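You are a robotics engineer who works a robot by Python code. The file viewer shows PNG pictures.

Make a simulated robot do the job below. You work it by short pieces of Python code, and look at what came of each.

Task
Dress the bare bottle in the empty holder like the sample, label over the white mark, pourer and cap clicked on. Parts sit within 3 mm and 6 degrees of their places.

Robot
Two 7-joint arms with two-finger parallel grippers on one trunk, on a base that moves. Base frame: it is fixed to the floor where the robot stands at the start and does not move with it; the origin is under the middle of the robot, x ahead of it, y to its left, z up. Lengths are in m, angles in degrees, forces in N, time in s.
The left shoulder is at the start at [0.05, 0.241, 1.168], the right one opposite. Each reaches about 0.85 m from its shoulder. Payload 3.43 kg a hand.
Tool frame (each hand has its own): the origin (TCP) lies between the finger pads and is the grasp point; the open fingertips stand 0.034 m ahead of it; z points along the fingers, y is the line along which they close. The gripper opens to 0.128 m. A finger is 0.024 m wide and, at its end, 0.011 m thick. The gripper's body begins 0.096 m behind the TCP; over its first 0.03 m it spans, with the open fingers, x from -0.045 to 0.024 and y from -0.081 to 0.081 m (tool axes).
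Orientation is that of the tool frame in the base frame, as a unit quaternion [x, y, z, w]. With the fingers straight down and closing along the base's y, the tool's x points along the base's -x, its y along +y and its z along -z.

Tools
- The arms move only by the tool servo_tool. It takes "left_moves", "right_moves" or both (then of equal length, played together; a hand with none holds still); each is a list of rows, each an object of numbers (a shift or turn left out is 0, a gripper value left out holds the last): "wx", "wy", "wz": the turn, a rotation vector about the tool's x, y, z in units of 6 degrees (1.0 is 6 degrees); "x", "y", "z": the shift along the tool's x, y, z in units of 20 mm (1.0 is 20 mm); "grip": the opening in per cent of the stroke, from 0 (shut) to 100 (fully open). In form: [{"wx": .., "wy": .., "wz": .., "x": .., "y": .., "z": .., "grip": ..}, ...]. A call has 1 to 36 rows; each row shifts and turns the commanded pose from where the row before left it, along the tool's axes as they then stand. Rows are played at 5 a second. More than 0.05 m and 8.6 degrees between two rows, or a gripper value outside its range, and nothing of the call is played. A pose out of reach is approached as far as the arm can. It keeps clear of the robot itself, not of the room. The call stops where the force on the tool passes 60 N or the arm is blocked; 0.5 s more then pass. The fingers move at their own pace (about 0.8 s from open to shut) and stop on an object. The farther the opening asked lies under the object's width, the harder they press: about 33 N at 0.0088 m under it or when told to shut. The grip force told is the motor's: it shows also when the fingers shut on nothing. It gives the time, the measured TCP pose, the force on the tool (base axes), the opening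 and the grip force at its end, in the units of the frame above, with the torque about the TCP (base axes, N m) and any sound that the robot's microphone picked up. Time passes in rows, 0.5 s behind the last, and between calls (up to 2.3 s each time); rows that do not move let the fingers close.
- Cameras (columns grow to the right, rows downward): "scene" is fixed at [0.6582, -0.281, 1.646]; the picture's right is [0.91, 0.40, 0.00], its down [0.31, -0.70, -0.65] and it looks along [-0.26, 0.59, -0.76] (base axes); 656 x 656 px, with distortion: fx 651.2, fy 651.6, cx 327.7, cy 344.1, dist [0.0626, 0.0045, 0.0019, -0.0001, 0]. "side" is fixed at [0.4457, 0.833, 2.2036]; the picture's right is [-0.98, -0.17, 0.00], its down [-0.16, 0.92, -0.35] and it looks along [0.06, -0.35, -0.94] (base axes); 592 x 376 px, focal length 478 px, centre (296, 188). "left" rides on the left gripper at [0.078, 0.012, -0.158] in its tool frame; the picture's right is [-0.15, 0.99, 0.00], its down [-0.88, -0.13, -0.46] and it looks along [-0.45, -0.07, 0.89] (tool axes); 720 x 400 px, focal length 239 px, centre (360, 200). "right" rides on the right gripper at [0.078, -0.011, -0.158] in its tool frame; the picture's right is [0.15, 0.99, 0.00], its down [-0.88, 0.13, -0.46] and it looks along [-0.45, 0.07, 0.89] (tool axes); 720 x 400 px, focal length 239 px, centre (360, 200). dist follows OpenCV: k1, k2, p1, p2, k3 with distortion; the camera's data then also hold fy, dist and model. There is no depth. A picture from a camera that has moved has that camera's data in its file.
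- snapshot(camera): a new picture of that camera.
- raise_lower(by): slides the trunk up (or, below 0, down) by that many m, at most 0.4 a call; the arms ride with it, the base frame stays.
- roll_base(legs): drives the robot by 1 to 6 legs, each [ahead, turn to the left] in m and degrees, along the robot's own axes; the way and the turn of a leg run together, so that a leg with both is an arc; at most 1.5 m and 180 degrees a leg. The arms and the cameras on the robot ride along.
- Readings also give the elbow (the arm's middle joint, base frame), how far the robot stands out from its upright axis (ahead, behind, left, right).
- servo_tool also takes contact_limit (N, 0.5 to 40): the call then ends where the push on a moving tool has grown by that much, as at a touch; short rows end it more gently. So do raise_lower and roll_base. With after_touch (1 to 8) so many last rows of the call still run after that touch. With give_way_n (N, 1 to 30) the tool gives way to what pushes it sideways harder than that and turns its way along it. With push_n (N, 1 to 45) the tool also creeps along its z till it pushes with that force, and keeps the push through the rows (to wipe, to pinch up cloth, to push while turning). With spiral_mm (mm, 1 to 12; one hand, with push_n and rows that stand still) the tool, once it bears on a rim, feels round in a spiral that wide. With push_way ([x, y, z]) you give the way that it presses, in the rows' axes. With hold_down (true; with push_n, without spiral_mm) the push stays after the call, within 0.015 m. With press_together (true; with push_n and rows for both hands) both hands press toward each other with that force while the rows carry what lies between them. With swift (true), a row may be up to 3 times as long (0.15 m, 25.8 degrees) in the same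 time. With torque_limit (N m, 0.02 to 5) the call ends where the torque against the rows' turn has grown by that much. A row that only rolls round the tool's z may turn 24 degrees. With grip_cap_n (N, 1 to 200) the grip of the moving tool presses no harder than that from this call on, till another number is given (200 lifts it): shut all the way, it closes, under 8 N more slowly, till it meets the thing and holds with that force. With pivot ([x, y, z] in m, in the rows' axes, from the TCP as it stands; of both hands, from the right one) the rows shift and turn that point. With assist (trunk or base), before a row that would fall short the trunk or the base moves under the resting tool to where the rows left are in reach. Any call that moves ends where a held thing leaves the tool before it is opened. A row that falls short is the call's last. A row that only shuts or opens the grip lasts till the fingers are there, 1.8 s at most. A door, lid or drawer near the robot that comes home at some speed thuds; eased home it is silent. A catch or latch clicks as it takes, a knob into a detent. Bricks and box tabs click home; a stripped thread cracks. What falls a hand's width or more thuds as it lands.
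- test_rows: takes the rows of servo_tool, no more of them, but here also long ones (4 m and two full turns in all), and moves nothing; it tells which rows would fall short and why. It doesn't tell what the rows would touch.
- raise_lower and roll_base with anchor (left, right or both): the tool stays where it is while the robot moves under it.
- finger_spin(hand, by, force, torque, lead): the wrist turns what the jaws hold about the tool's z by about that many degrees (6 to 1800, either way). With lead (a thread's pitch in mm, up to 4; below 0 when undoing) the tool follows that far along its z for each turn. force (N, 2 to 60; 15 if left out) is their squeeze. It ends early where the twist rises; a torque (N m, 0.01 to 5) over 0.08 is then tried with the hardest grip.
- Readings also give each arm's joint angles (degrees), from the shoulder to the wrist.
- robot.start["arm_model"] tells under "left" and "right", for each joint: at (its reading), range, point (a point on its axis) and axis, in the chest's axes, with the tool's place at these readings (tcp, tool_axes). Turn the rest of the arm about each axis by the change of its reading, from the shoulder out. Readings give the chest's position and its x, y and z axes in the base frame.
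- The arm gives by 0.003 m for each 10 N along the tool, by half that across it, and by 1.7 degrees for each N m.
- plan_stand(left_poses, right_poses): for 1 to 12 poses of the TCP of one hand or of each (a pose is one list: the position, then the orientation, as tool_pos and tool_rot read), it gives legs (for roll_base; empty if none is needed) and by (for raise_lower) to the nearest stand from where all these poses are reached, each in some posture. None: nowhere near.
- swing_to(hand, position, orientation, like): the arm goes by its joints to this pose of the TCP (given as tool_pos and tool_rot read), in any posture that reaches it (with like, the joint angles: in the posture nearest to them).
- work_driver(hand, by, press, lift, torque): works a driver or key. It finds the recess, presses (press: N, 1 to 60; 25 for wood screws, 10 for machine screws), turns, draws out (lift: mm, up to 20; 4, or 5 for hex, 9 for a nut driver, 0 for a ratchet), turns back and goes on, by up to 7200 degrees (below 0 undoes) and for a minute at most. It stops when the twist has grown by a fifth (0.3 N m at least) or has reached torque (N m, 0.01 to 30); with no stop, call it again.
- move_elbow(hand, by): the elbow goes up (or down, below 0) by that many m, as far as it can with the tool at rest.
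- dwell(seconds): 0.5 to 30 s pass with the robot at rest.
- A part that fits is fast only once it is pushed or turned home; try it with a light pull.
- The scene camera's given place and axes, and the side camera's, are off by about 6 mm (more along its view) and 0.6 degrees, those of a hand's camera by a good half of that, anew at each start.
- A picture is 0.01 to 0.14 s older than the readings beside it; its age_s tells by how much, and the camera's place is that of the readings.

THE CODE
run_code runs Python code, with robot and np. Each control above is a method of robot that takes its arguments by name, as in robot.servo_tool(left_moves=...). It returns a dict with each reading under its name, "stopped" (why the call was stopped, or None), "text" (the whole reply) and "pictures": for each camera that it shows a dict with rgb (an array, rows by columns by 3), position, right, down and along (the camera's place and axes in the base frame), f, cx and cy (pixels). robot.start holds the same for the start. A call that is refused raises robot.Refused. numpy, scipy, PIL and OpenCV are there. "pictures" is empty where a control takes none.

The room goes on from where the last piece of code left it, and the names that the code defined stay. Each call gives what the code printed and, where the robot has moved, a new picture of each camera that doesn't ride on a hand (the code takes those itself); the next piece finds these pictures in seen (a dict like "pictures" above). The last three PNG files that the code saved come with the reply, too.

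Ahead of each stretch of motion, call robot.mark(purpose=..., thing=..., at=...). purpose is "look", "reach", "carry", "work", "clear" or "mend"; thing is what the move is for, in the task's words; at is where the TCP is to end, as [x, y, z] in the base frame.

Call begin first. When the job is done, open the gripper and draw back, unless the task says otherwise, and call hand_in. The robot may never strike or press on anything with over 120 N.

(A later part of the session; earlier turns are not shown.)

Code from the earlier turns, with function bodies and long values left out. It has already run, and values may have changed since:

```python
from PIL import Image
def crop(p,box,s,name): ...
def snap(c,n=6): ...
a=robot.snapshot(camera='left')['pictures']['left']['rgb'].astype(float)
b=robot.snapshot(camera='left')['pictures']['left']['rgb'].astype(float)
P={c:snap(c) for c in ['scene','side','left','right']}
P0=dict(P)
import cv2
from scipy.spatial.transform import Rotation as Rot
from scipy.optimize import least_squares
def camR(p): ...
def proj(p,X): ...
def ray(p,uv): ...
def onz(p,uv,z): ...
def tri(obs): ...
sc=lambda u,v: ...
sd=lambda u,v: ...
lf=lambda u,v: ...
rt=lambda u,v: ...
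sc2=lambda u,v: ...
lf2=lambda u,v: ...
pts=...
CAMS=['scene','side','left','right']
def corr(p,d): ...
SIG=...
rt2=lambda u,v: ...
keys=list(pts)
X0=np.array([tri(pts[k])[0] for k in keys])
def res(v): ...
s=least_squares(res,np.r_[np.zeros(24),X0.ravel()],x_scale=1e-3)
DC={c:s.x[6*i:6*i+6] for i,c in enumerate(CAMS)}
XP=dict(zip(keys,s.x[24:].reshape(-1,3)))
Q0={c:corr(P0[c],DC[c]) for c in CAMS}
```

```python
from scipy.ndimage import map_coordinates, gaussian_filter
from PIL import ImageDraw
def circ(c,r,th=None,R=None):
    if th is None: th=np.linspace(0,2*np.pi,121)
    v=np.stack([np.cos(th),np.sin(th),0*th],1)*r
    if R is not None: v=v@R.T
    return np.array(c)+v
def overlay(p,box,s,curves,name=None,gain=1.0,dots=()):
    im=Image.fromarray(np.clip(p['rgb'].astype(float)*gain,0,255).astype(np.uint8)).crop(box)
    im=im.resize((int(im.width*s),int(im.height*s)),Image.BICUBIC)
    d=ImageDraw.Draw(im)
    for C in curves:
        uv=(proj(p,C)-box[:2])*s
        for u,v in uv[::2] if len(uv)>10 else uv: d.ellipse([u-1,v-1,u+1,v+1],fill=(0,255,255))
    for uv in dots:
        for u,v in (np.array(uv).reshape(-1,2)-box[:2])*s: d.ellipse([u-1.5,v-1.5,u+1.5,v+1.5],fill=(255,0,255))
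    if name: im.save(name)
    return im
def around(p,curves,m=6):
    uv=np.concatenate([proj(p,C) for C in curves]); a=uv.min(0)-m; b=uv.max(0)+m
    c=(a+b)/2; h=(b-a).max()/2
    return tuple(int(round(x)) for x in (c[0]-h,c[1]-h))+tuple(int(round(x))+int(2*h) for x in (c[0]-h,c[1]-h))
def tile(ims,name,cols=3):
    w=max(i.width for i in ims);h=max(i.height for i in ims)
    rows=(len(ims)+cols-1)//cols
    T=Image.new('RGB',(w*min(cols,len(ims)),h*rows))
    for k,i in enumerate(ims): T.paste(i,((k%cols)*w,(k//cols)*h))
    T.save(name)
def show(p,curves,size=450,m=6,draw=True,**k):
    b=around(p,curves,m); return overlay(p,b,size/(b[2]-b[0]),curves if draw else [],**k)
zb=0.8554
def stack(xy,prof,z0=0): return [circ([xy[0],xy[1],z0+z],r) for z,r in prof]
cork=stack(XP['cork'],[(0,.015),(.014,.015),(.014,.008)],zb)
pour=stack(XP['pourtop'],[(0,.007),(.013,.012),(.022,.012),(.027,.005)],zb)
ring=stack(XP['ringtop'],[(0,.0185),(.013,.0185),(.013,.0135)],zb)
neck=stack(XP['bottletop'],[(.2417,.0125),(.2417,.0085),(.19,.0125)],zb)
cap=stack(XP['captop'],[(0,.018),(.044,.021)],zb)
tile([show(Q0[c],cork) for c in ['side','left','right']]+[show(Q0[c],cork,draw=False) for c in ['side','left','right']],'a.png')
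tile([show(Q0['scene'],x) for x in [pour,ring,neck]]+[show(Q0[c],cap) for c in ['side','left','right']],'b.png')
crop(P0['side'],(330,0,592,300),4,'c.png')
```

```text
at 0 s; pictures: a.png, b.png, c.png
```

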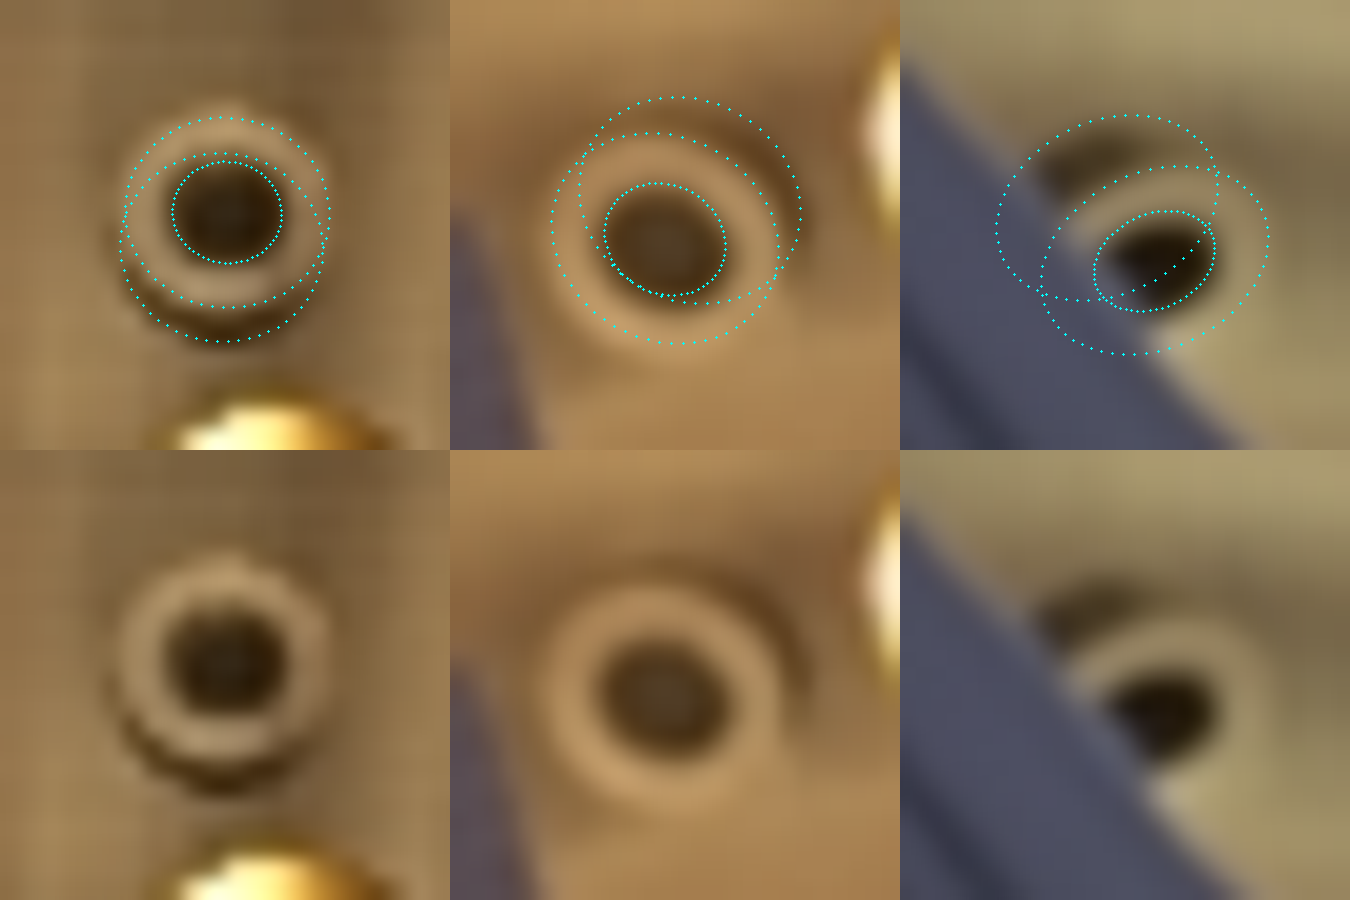

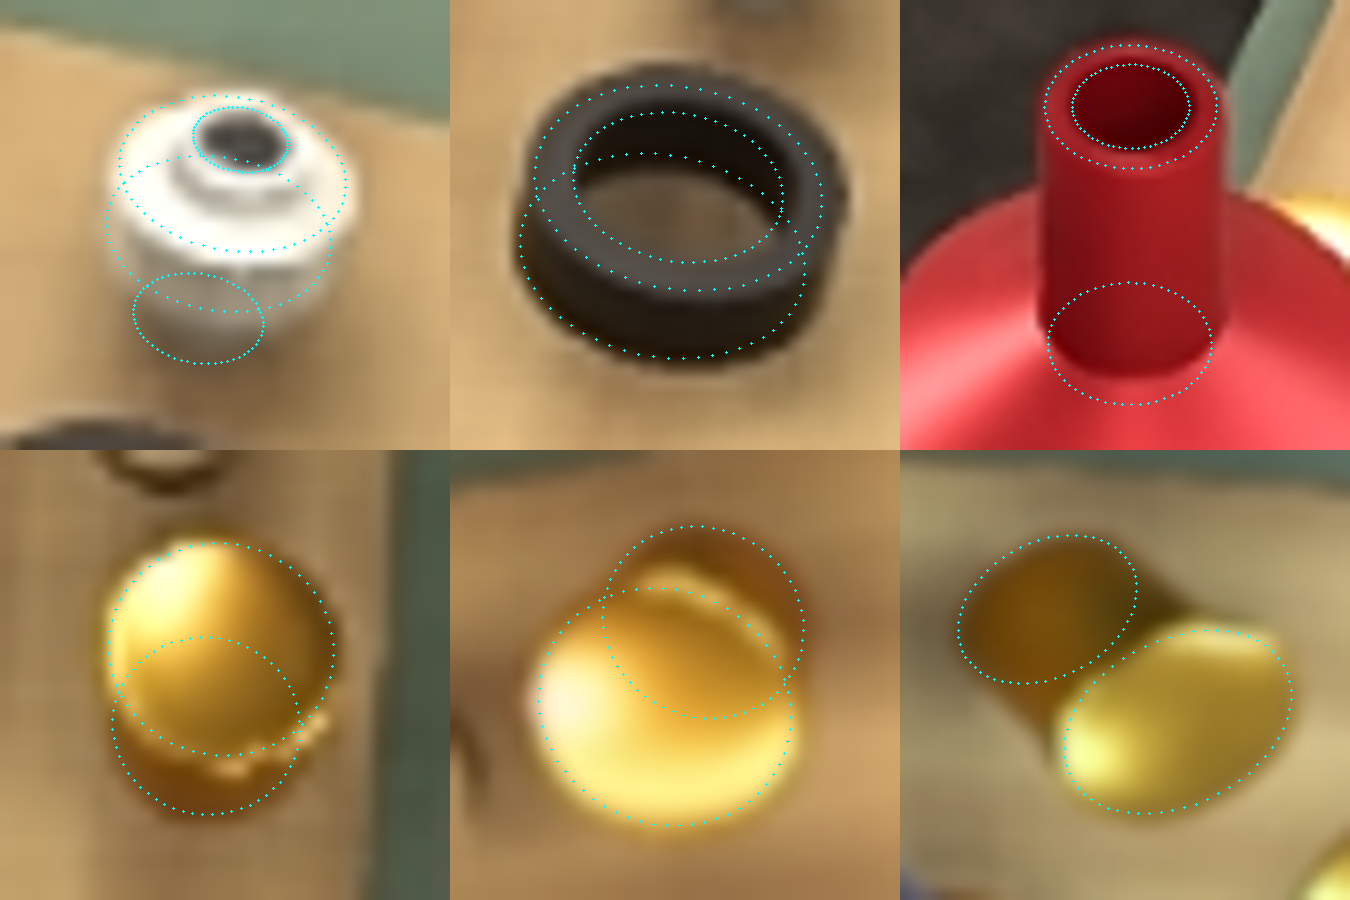

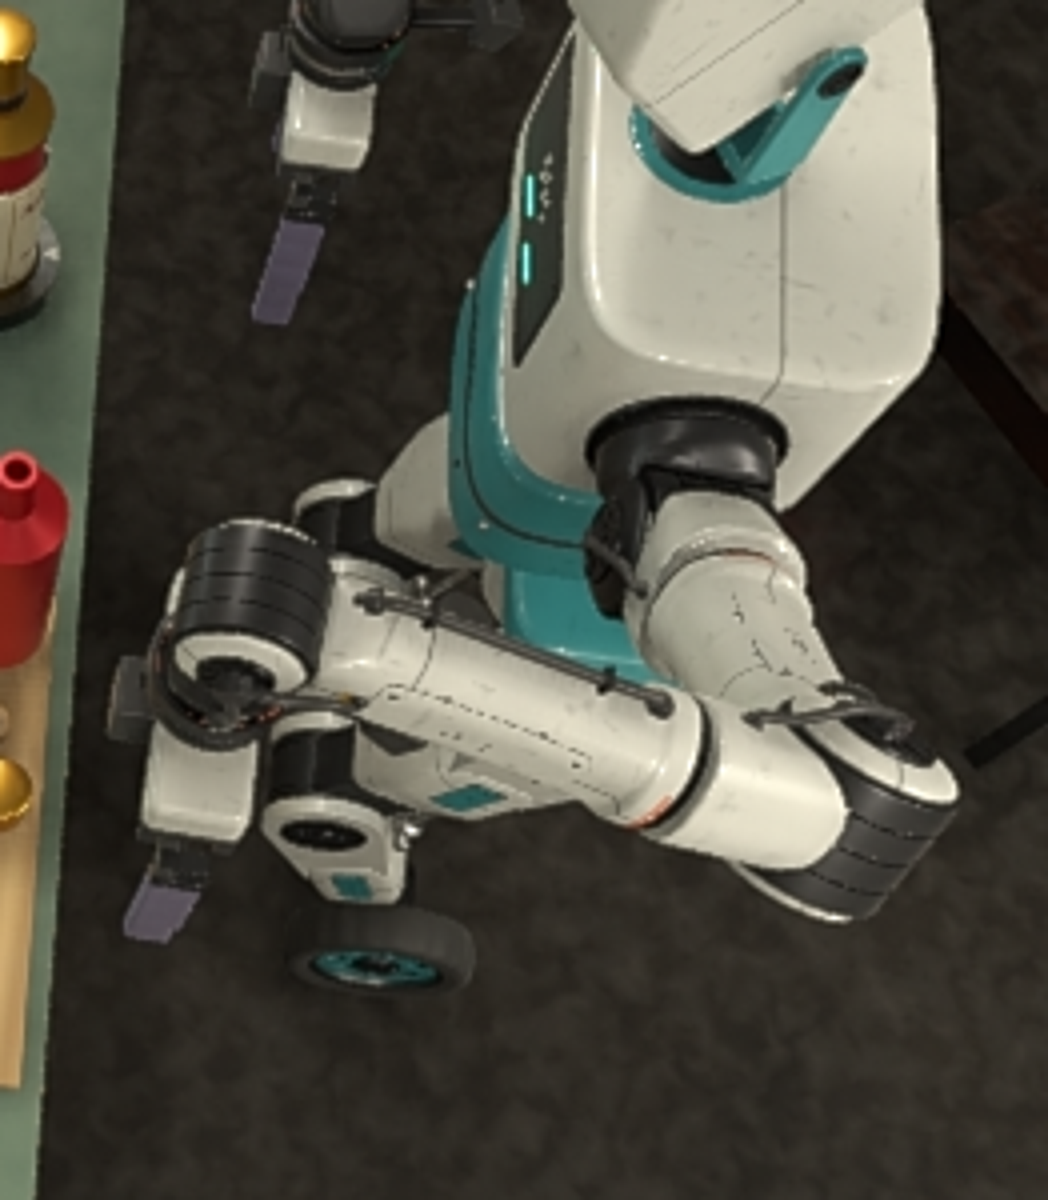

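```python
print('knee L hub',tri([(Q0['side'],(330+322/4,833/4)),(Q0['left'],(270,35))]))
print('knee L front',tri([(Q0['side'],(330+270/4,770/4)),(Q0['left'],(255,60)),(Q0['right'],(406,63))]))
print('chest front',onz(Q0['side'],(330+450/4,400/4),0.95),onz(Q0['side'],(330+450/4,400/4),0.85))
AM=robot.start['arm_model']
def fk(q,hand='left',full=False):
    m=AM[hand]; R=np.eye(3); t=np.zeros(3); pts=[]
    for i in range(7):
        a=np.array(m['axis'][i]);a=a/np.linalg.norm(a); p=np.array(m['point'][i])
        pts.append(R@p+t)
        Ri=Rot.from_rotvec(a*np.radians(q[i]-m['at'][i])).as_matrix()
        t=R@(p-Ri@p)+t; R=R@Ri
    T=np.array(m['tool_axes']).T
    out=(R@np.array(m['tcp'])+t,R@T)
    return out+(np.array(pts),) if full else out
def ik(pos,R,q0,hand='left',margin=3,w=1e-4):
    lo,hi=np.array(AM[hand]['range']).T; lo=lo+margin; hi=hi-margin
    q0=np.clip(q0,lo+.01,hi-.01)
    def f(q):
        p,Rq=fk(q,hand); return np.r_[(p-pos)*5,Rot.from_matrix(Rq@R.T).as_rotvec(),w*(q-q0)]
    s=least_squares(f,q0,bounds=(lo,hi),max_nfev=80); e=f(s.x)
    return s.x,np.linalg.norm(e[:3])/5,np.degrees(np.linalg.norm(e[3:6]))
RD=np.diag([-1.,1,-1])
def ori(yaw,tilt=0):
    # yaw about base z from the start orientation; tilt>0: fingers lean away from the camera side
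    return Rot.from_euler('z',yaw,degrees=True).as_matrix()@RD@Rot.from_euler('y',-tilt,degrees=True).as_matrix()
print(ori(0,30)[:,2])
p,R,J=fk(AM['left']['at'],full=True); print(np.linalg.norm(J[3]-J[1]),np.linalg.norm(J[5]-J[3]))
S=XP['samplecap']
samp=stack(S,[(0.8705,.064),(0.8705,.045),(0.88,.043),(0.88,.04),(1.0,.04),(1.045,.038),(1.068,.02),(1.082,.02),(1.127,.021)])
tile([show(Q0[c],samp,700) for c in ['scene','side','left','right']],'a.png',2)
bot=stack(XP['bottletop'],[(0,.037),(.178,.037),(.197,.014),(.2417,.014),(.2417,.0085)],zb)
slv=stack(XP['sleevetop'],[(0,.041),(.1205,.041)],zb)
bas=stack(XP['basetop'],[(0,.043),(.019,.043),(.019,.039)],zb)
sho=stack(XP['shtop'],[(0,.039),(.017,.019),(.023,.019),(.023,.015)],zb)
hol=stack(XP['holdertop'],[(0.847,.064),(0.8705,.064),(0.8705,.046),(0.86,.045)])
overlay(Q0['scene'],(280,260,530,610),4,bot+slv+bas+sho+hol,'b.png')
```

```text
knee L hub (array([0.13273504, 0.24046776, 0.57759748]), [array([1.2, 0.5]), array([0.1, 1.9])])
knee L front (array([0.1630118 , 0.12843401, 0.43391372]), [array([ 0.7, -0.3]), array([ 0.4, -0.9]), array([-0.6,  1.8])])
chest front [0.14218521 0.01659094 0.95      ] [ 0.11786064 -0.04858139  0.85      ]
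[ 0.5        0.        -0.8660254]
0.3106127009637564 0.30067826659071983
at 0 s; pictures: a.png, b.png
```

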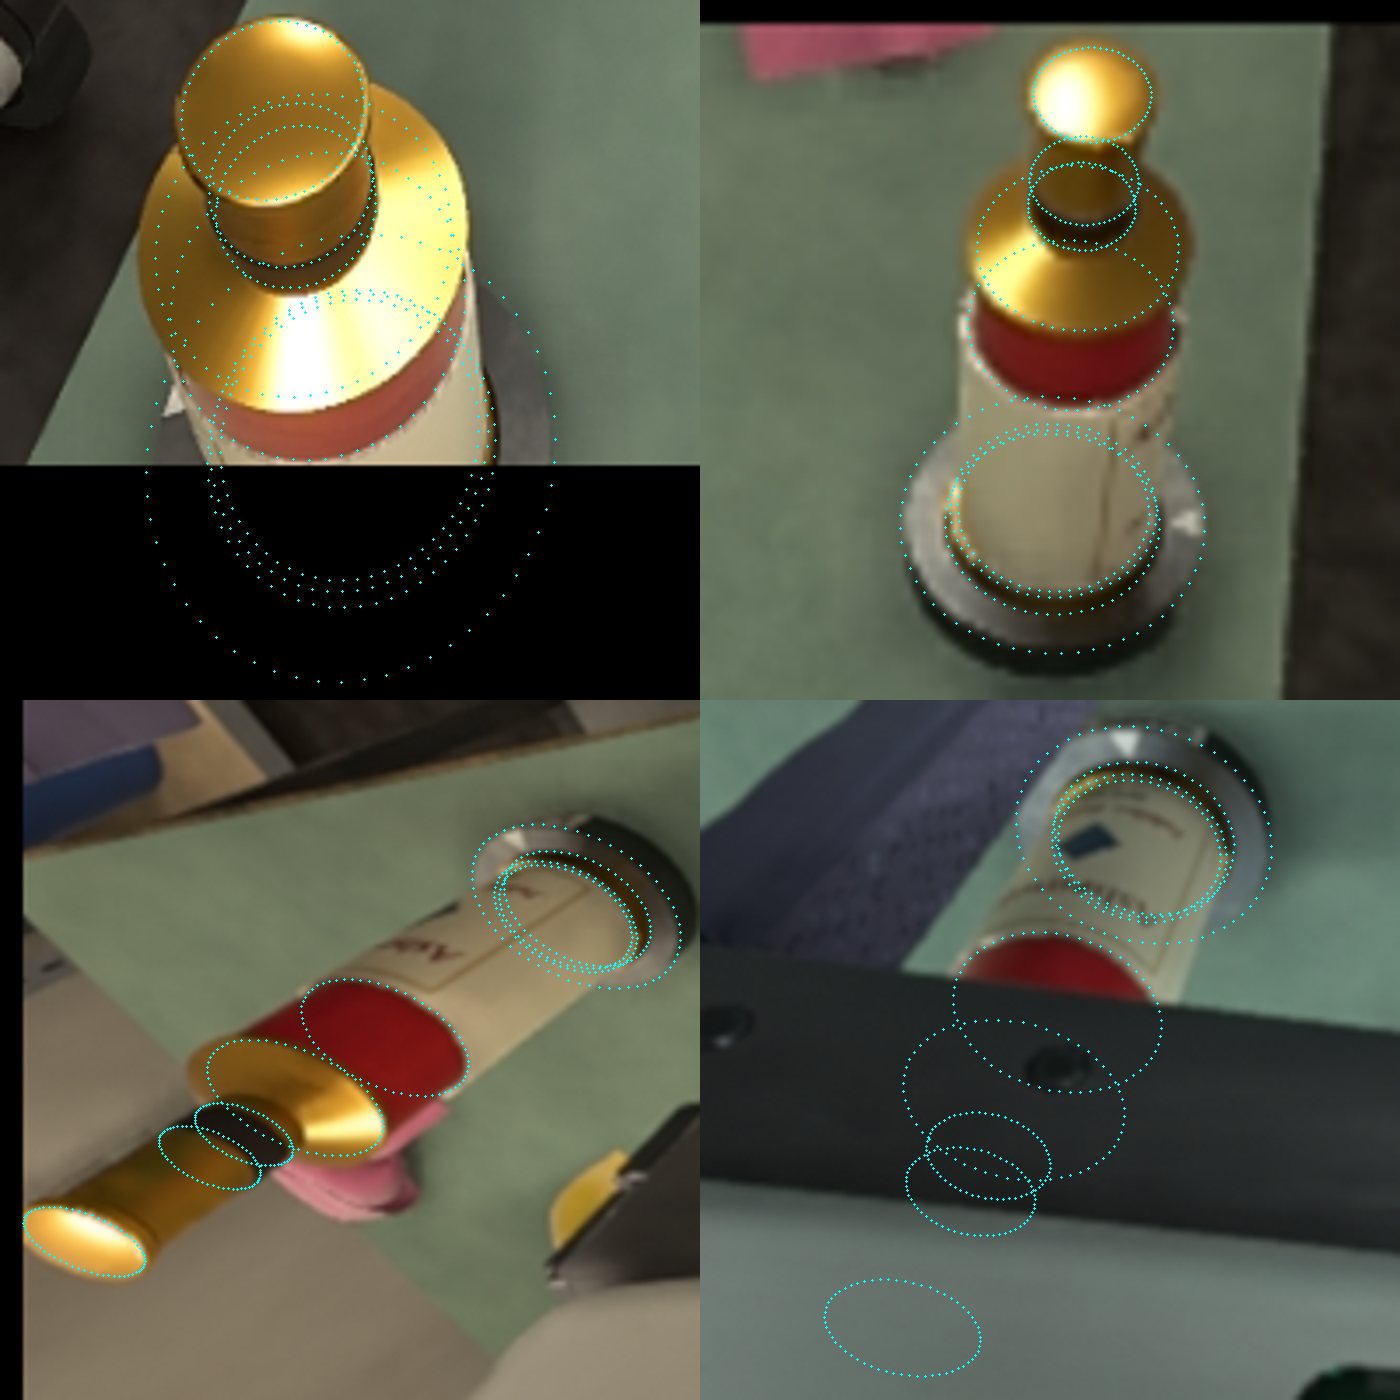

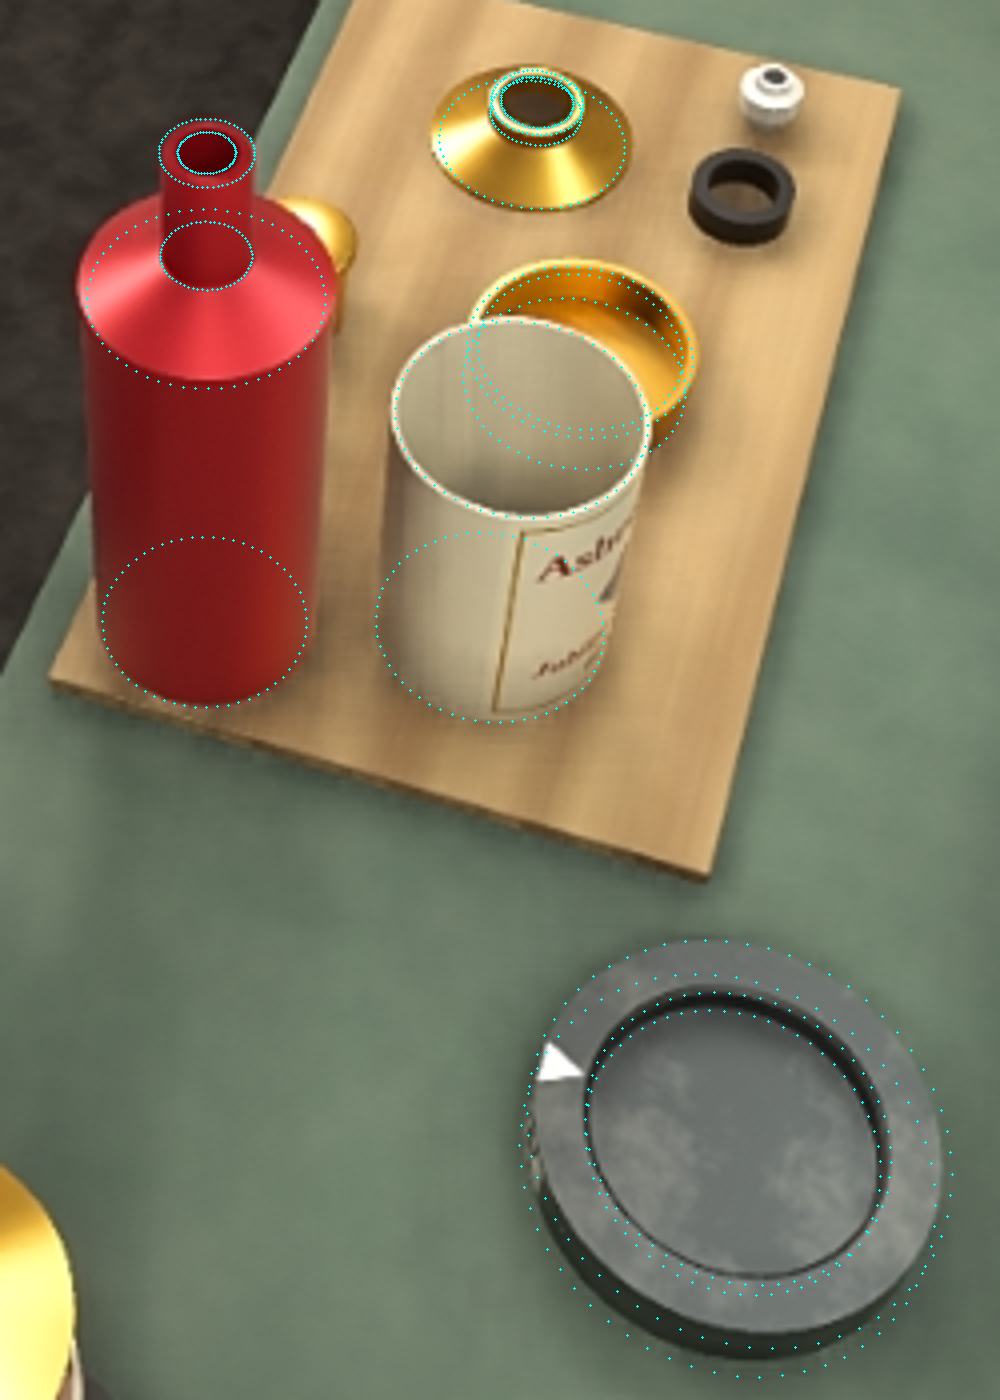

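```python
def brief(r,h='left'):
    print({k:r[k] for k in ['t','stopped',h+'_tool_pos',h+'_tool_rot',h+'_force',h+'_torque',h+'_grip_width',h+'_grasp_force',h+'_joint angles',h+'_elbow','chest position'] if k in r})
    known=('t:','left_','right_','trunk','robot x','stands','chest')
    ex=[l for l in r['text'].split('\n') if not l.startswith(known)]
    if ex: print('  >>',ex)
robot.mark(purpose='reach',thing='gold base cup',at=[0.478,0.467,1.283])
r=robot.raise_lower(by=0.058); brief(r)
r=robot.roll_base(legs=[[0.135,0]]); print(r['text'])
last=r
def view(c='left',n=4):
    p=snap(c,n); p['name']=c; return p
V={}
for c in CAMS: V[c+'0']=P0[c]
V['left1']=view('left'); V['right1']=view('right')
for k in ['left1','right1']: print({a:b for a,b in V[k].items() if 'rgb' not in a})
crop(V['left1'],(0,0,720,400),2,'a.png')
```

```text
{'t': 1.3, 'stopped': None, 'left_tool_pos': [0.3446, 0.4663, 1.2823], 'left_tool_rot': [0.0, 1.0, 0.0, 0.0], 'left_force': [-0.1, -0.1, 0.6], 'left_torque': [0.0, -0.03, 0.02], 'left_grip_width': 0.1283, 'left_grasp_force': 0.1, 'left_joint angles': [3.3, 129.8, 12.3, 86.3, 130.2, -105.1, 5.1], 'left_elbow': [0.0569, 0.4773, 1.4279], 'chest position': [-0.0014, 0.0003, 1.2257]}
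t: 7.0
left_tool_pos: [0.4653, 0.4648, 1.284]
left_tool_rot: [0.001, 1.0, 0.0, 0.0]
left_force: [0.7, 0.4, -0.3]
left_torque: [-0.02, 0.03, -0.01]
left_grip_width: 0.1283
left_grasp_force: 0.2
left_joint angles: [3.3, 129.9, 12.3, 86.2, 130.3, -105.1, 5.1]
left_elbow: [0.178, 0.4766, 1.428]
right_tool_pos: [0.4247, 0.0055, 1.2033]
right_tool_rot: [0.001, 1.0, 0.0, 0.0]
right_force: [-0.7, 0.8, 0.4]
right_torque: [-0.01, -0.02, -0.02]
right_grip_width: 0.128
right_grasp_force: 0.0
right_joint angles: [104.4, 7.4, -63.2, 102.2, -68.2, 113.7, -77.0]
right_elbow: [0.4671, -0.2656, 1.3142]
trunk travel left (down, up): [-0.397, 0.004]
robot x, y, heading: [0.1195, 0.0002, -0.1]
stands out: [0.41, 0.28, 0.547, 0.324]
chest position: [0.1204, -0.0005, 1.2249]
chest axes: [[1.0, -0.0016, 0.0], [0.0016, 1.0, 0.0], [0.0, 0.0, 1.0]]
stops so far: 1
stopped in leg 1: the robot was blocked (the scanner: something stands in the base's way); the commanded pose is now the measured one
{'position': array([0.3878, 0.4771, 1.4424]), 'right': array([ 0.1474,  0.9891, -0.001 ]), 'down': array([ 0.8811, -0.1308,  0.4545]), 'along': array([ 0.4494, -0.0678, -0.8907]), 'f': 239.3, 'cx': 360.0, 'cy': 200.0, 'age_s': 0.03, 'name': 'left'}
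{'position': array([ 0.3463, -0.0078,  1.3599]), 'right': array([-0.1432,  0.9897,  0.    ]), 'down': array([0.8817, 0.1276, 0.4541]), 'along': array([ 0.4495,  0.0651, -0.8909]), 'f': 239.3, 'cx': 360.0, 'cy': 200.0, 'age_s': 0.037, 'name': 'right'}
at 7 s; pictures: scene, side, a.png
```

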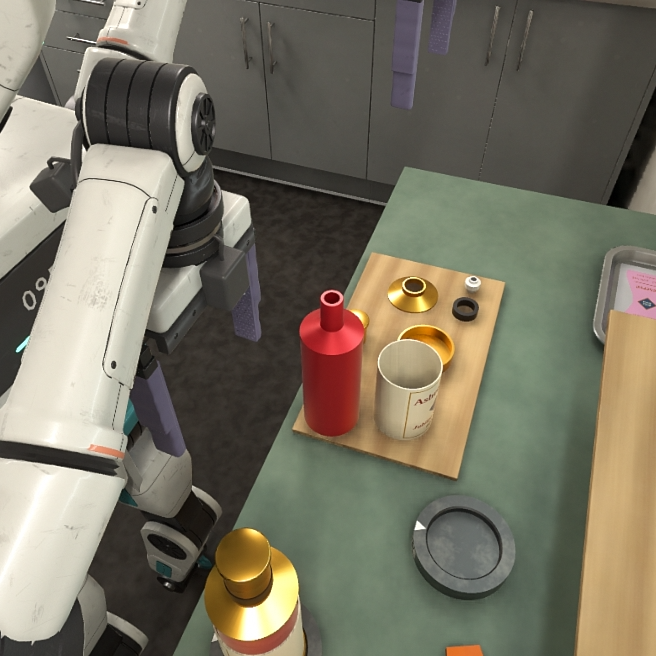

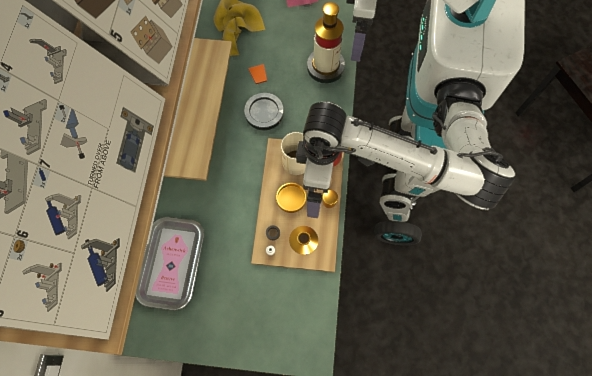

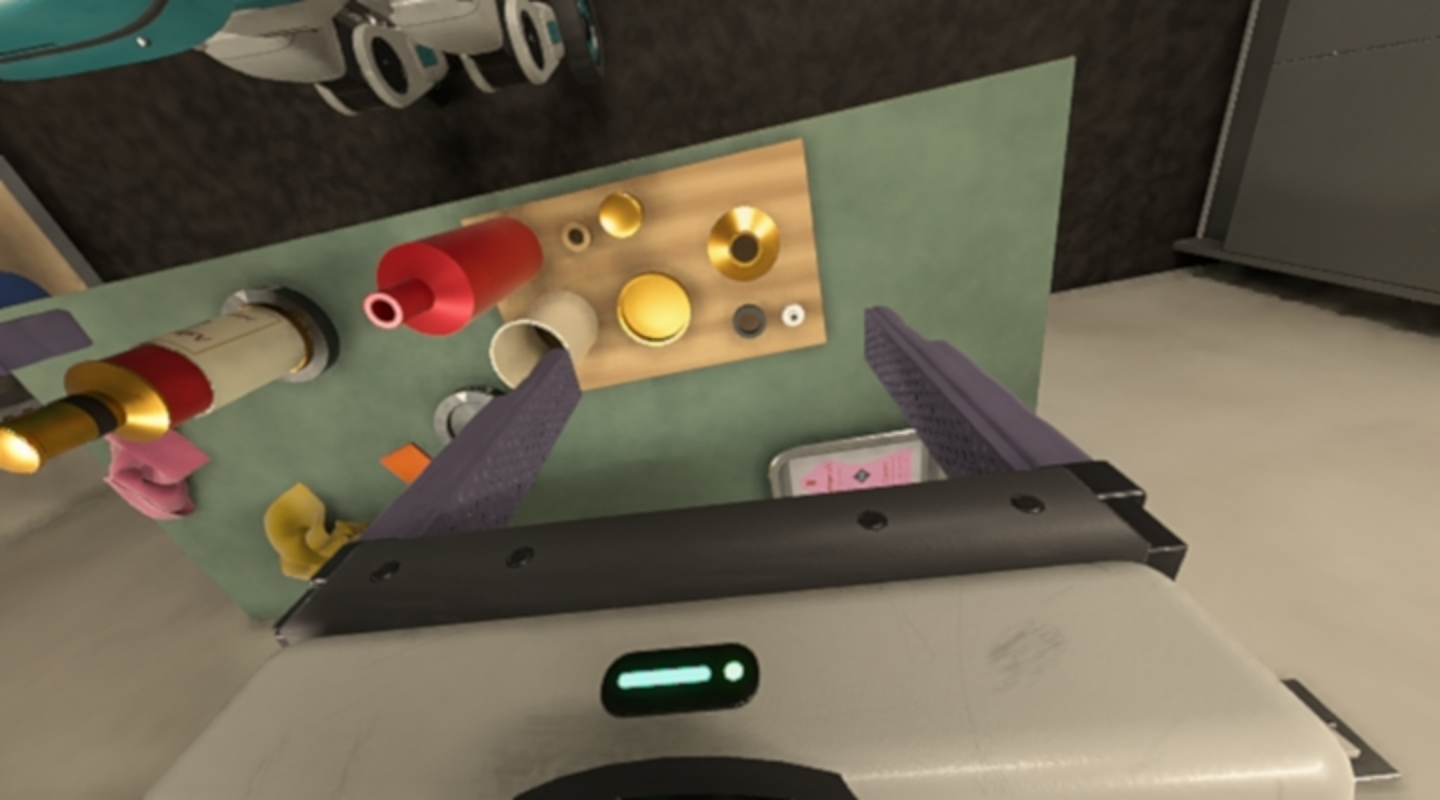

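```python
CMD={'p':np.array([0.4650,0.4655,1.2835]),'R':ori(-0.09),'g':100.}
LOG=[]
def rows_from(poses,p=None,R=None):
    p=CMD['p'].copy() if p is None else np.array(p); R=CMD['R'].copy() if R is None else R
    rows=[]
    for q in poses:
        d=R.T@(np.array(q[0])-p)/0.02; w=np.degrees(Rot.from_matrix(R.T@q[1]).as_rotvec())/6
        row=dict(zip(['x','y','z','wx','wy','wz'],[float(round(v,5)) for v in np.r_[d,w]]))
        if len(q)>2 and q[2] is not None: row['grip']=float(np.clip(q[2],0,100))
        rows.append(row); p=np.array(q[0]); R=q[1]
    return rows
def path(wps,R1=None,grip=None,v=0.2,blend=0.05,turn=(0,1),gat=0.0,acc=0.35,vend=0.0):
    W=[CMD['p']]+[np.array(w,float) for w in wps]; pts=[W[0]]
    for i in range(1,len(W)-1):
        a,b,c=W[i-1],W[i],W[i+1]; la,lc=np.linalg.norm(a-b),np.linalg.norm(c-b)
        bl=blend[i-1] if np.ndim(blend) else blend
        ra=min(bl,la*(0.5 if i>1 else 0.9)); rc=min(bl,lc*(0.5 if i<len(W)-2 else 0.9))
        s,e=b+(a-b)/la*ra,b+(c-b)/lc*rc
        pts+=[(1-t)**2*s+2*t*(1-t)*b+t*t*e for t in np.linspace(0,1,15)]
    pts=np.array(pts+[W[-1]]); L=np.r_[0,np.cumsum(np.linalg.norm(np.diff(pts,axis=0),axis=1)+1e-9)]
    R0=CMD['R']; R1=R0 if R1 is None else R1
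    rv=Rot.from_matrix(R1@R0.T).as_rotvec(); ang=np.degrees(np.linalg.norm(rv))
    s=np.linspace(0,L[-1],600); ds=s[1]
    u=np.clip((s/L[-1]-turn[0])/(turn[1]-turn[0]),0,1)
    wgt=np.clip(np.minimum(u,1-u)/0.15,0,1); fr=np.cumsum(wgt); fr/=fr[-1]
    vm=np.minimum(v,39/(np.gradient(fr*ang,ds)+1e-9)); vm[0]=0.004; vm[-1]=max(vend,0.004)
    for i in range(1,600): vm[i]=min(vm[i],np.sqrt(vm[i-1]**2+2*acc*ds))
    for i in range(598,-1,-1): vm[i]=min(vm[i],np.sqrt(vm[i+1]**2+2*acc*0.7*ds))
    T=np.r_[0,np.cumsum(ds/((vm[1:]+vm[:-1])/2))]; n=max(1,int(np.ceil(T[-1]/0.2)))
    out=[]
    for t in np.linspace(0,T[-1],n+1)[1:]:
        si=np.interp(t,T,s)
        out.append((np.array([np.interp(si,L,pts[:,k]) for k in range(3)]),Rot.from_rotvec(rv*np.interp(si,s,fr)).as_matrix()@R0,
                    grip if (grip is not None and si>=gat*L[-1]) else None))
    return out
def play(poses,quiet=False,**kw):
    global last
    r=robot.servo_tool(left_moves=rows_from(poses),**kw); last=r
    if r['stopped'] or 'push_n' in kw or 'give_way_n' in kw:
        CMD['p']=np.array(r['left_tool_pos']); CMD['R']=Rot.from_quat(r['left_tool_rot']).as_matrix()
    else:
        CMD['p']=np.array(poses[-1][0]); CMD['R']=poses[-1][1]
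    LOG.append((CMD['p'].copy(),CMD['R'].copy(),{k:v for k,v in r.items() if k!='pictures'}))
    if not quiet:
        brief(r); print('  cmd',CMD['p'].round(4),'meas-cmd mm',((np.array(r['left_tool_pos'])-CMD['p'])*1000).round(1),
          'deg',np.degrees(Rot.from_matrix(Rot.from_quat(r['left_tool_rot']).as_matrix()@CMD['R'].T).as_rotvec()).round(2))
    return r
def test(poses):
    print(robot.test_rows(left_moves=rows_from(poses))['text'])
H=XP['holdertop'][:2]
seq=[([.544,.371,.9],ori(-35)),([.6,.3,1.04],ori(-25)),([*H,.907],ori(-10)),([.6,.15,1.16],ori(0)),([.4546,.2118,1.16],ori(0)),([.4546,.2118,1.09],ori(0)),([.4546,.2118,1.13],ori(0)),
([.5,.13,1.13],ori(0)),([*H,1.13],ori(30)),([*H,1.10],ori(30)),([*H,1.16],ori(30)),([.55,.25,1.16],ori(100)),([.55,.25,.995],ori(110)),([.55,.25,1.2],ori(50)),([.6,.2,1.255],ori(0)),([*H,1.255],ori(-51)),([*H,1.02],ori(-51))]
test(seq)
test([([.574,.539,.9],ori(0)),([.6,.4,1.15],ori(0)),([*H,1.17],ori(0)),([.43,.361,1.1],ori(0)),([.43,.361,.9],ori(0))])
```

```text
left hand would fall short: row 3, 4, 9, 10, 11, 12, 15, 16, 17 (row 3: joint 1, 2 at its end (1 is at the shoulder); short by 0.146 m and 9.0 degrees; another posture of the arm reaches the last pose; with assist the robot looks for a place from which the rows are in reach)
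left hand would fall short: row 3, 4 (row 3: joint 1, 2 at its end (1 is at the shoulder); short by 0.123 m and 0.0 degrees; another posture of the arm reaches the last pose; with assist the robot looks for a place from which the rows are in reach)
at 7 s; pictures: scene, side
```

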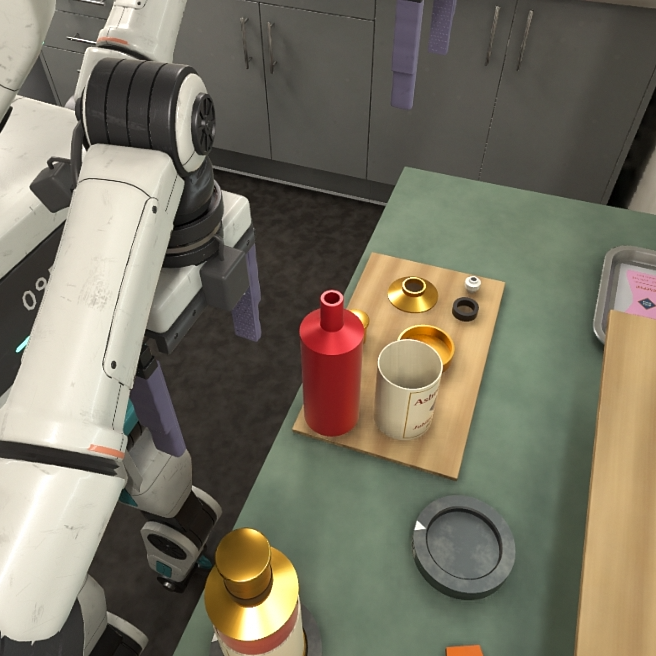

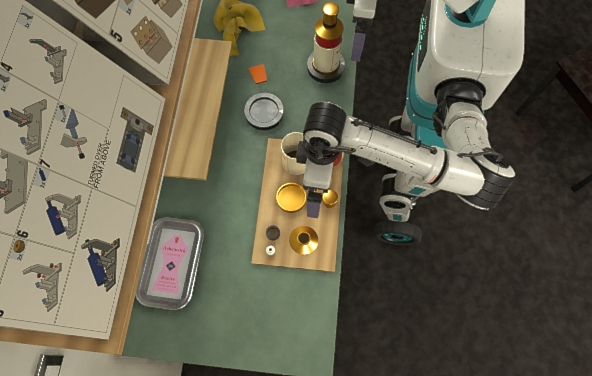

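```python
CH=np.array([0.120,0,1.2253])
np.set_printoptions(suppress=True,linewidth=170)
q=np.array([140,40,-120,80,130,-90,-20.])
allseq=[([.54,.40,1.12],ori(-30))]+seq+[([.574,.539,.9],ori(0)),([*H,1.17],ori(0)),([.43,.361,.9],ori(0))]
QS=[]
for p,R in allseq:
    q,e1,e2=ik(np.array(p)-CH,R,q); QS.append(q)
    print(np.round(p,3),q.round(0),round(e1*1000,1),round(e2,1),(fk(q,full=True)[2][3]+CH).round(2))
q0=np.array(last['left_joint angles'])
for t in np.linspace(0,1,11):
    p,R,J=fk(q0+(QS[0]-q0)*t,full=True); print((p+CH).round(3),R[:,2].round(2),(J[3]+CH).round(2))
```

```text
[0.54 0.4  1.12] [ 144.   65. -135.  100.  111.  -93.   -3.] 0.0 0.0 [0.26 0.52 1.33]
[0.544 0.371 0.9  ] [ 116.   62. -141.  104.   96.  -61.    1.] 0.0 0.0 [0.32 0.51 1.28]
[0.6  0.3  1.04] [ 126.   48. -131.   96.  112.  -76.   12.] 0.0 0.0 [0.36 0.46 1.34]
[0.682 0.093 0.907] [ 100.    9. -127.   64.  116.  -64.   35.] 0.0 0.0 [0.48 0.28 1.27]
[0.6  0.15 1.16] [ 132.   26. -121.   87.  128.  -85.   48.] 0.0 0.0 [0.39 0.36 1.41]
[0.455 0.212 1.16 ] [ 148.   50. -121.  121.  128.  -87.   61.] 0.0 0.0 [0.29 0.47 1.4 ]
[0.455 0.212 1.09 ] [ 141.   51. -126.  128.  118.  -78.   64.] 0.0 0.0 [0.31 0.47 1.38]
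[0.455 0.212 1.13 ] [ 145.   50. -123.  125.  124.  -83.   62.] 0.0 0.0 [0.3  0.47 1.39]
[0.5  0.13 1.13] [ 137.   32. -119.  112.  127.  -78.   65.] 0.0 0.0 [0.36 0.39 1.42]
[0.682 0.093 1.13 ] [ 121.    9. -122.   59.  129.  -86.   70.] 0.0 0.0 [0.44 0.27 1.37]
[0.682 0.093 1.1  ] [ 119.   10. -123.   62.  128.  -82.   71.] 0.0 0.0 [0.45 0.28 1.36]
[0.682 0.093 1.16 ] [ 123.    8. -121.   55.  130.  -90.   68.] 0.0 0.0 [0.44 0.27 1.38]
[0.55 0.25 1.16] [ 152.   36. -144.  102.  134.  -78.  137.] 0.0 0.0 [0.3  0.42 1.45]
[0.55  0.25  0.995] [ 132.   41. -144.  111.  114.  -60.  158.] 0.0 0.0 [0.36 0.43 1.37]
[0.55 0.25 1.2 ] [ 143.   44. -124.   97.  126.  -93.   93.] 0.0 0.0 [0.32 0.44 1.41]
[0.6   0.2   1.255] [ 135.   30. -112.   75.  126. -102.   41.] 0.0 0.0 [0.37 0.38 1.42]
[0.682 0.093 1.255] [ 123.    2. -108.   34.  122. -108.  -19.] 0.0 0.0 [0.43 0.23 1.39]
[0.682 0.093 1.02 ] [ 107.   13. -115.   66.  114.  -79.   -4.] 0.0 0.0 [0.46 0.3  1.31]
[0.574 0.539 0.9  ] [ 105.   69. -128.   74.  102.  -68.    1.] 0.0 0.0 [0.29 0.53 1.24]
[0.682 0.093 1.17 ] [ 120.    9. -113.   54.  124.  -94.   40.] 0.0 0.0 [0.44 0.27 1.37]
[0.43  0.361 0.9  ] [ 108.   85. -128.  129.   78.  -73.   45.] 0.0 0.0 [0.21 0.55 1.23]
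[0.464 0.466 1.283] [ 0.  0. -1.] [0.18 0.48 1.43]
[0.433 0.512 1.256] [ 0.05 -0.1  -0.99] [0.14 0.5  1.39]
[0.416 0.534 1.214] [ 0.09 -0.21 -0.97] [0.12 0.52 1.35]
[0.416 0.534 1.167] [ 0.11 -0.31 -0.94] [0.11 0.54 1.31]
[0.432 0.515 1.127] [ 0.1  -0.4  -0.91] [0.12 0.55 1.27]
[0.456 0.483 1.098] [ 0.07 -0.45 -0.89] [0.15 0.55 1.24]
[0.482 0.446 1.083] [ 0.02 -0.46 -0.89] [0.18 0.55 1.23]
[0.505 0.413 1.079] [-0.02 -0.41 -0.91] [0.22 0.55 1.24]
[0.522 0.391 1.085] [-0.04 -0.31 -0.95] [0.25 0.54 1.26]
[0.534 0.386 1.098] [-0.03 -0.17 -0.98] [0.26 0.53 1.29]
[0.54 0.4  1.12] [-0. -0. -1.] [0.26 0.52 1.33]
at 7 s; pictures: none, as the robot has not moved
```

```python
robot.mark(purpose='reach',thing='gold base cup',at=[0.544,0.371,0.90])
tp=np.array([0.540,0.385,1.10]); tR=ori(-30)
ql,_,_=ik(tp-CH,tR,np.array([132,62,-124,103,106,-88,0.])); print(ql.round(0))
r=robot.swing_to(hand='left',position=tp.tolist(),orientation=Rot.from_matrix(tR).as_quat().tolist(),like=ql.tolist()); brief(r); last=r
CMD['p']=tp;CMD['R']=tR
def look(key,c='left',n=4):
    p=view(c,n); p['cmd']=(CMD['p'].copy(),CMD['R'].copy())
    p['read']={k:v for k,v in last.items() if k!='pictures'}
    V[key]=p; return p
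p=look('left2'); print({a:b for a,b in p.items() if a in('position','right','down','along')})
rs=robot.snapshot(camera='left'); print({k:v for k,v in rs.items() if k!='pictures'})
crop(p,(0,0,720,400),2,'a.png')
test(seq)
test([([.574,.539,.9],ori(0)),([.6,.4,1.15],ori(0)),([*H,1.17],ori(0)),([.43,.361,1.1],ori(0)),([.43,.361,.9],ori(0))])
```

```text
[ 135.   68. -125.  103.  107.  -94.    1.]
{'t': 11.6, 'stopped': None, 'left_tool_pos': [0.5405, 0.384, 1.0987], 'left_tool_rot': [0.257, 0.967, -0.001, 0.0], 'left_force': [0.0, -1.0, 0.1], 'left_torque': [0.02, 0.02, 0.0], 'left_grip_width': 0.1283, 'left_grasp_force': 0.0, 'left_joint angles': [130.2, 68.9, -119.1, 102.8, 105.3, -95.6, 1.4], 'left_elbow': [0.2745, 0.521, 1.3012], 'chest position': [0.1205, -0.0005, 1.225]}
  >> ['stops so far: 1']
{'position': array([0.4788, 0.4347, 1.2581]), 'right': array([ 0.6193,  0.7852, -0.0009]), 'down': array([ 0.6985, -0.5504,  0.4573]), 'along': array([ 0.3585, -0.2838, -0.8893])}
{'stopped': None, 'text': 'taken', 'taken': ''}
every row is in reach
every row is in reach
at 12 s; pictures: scene, side, a.png
```

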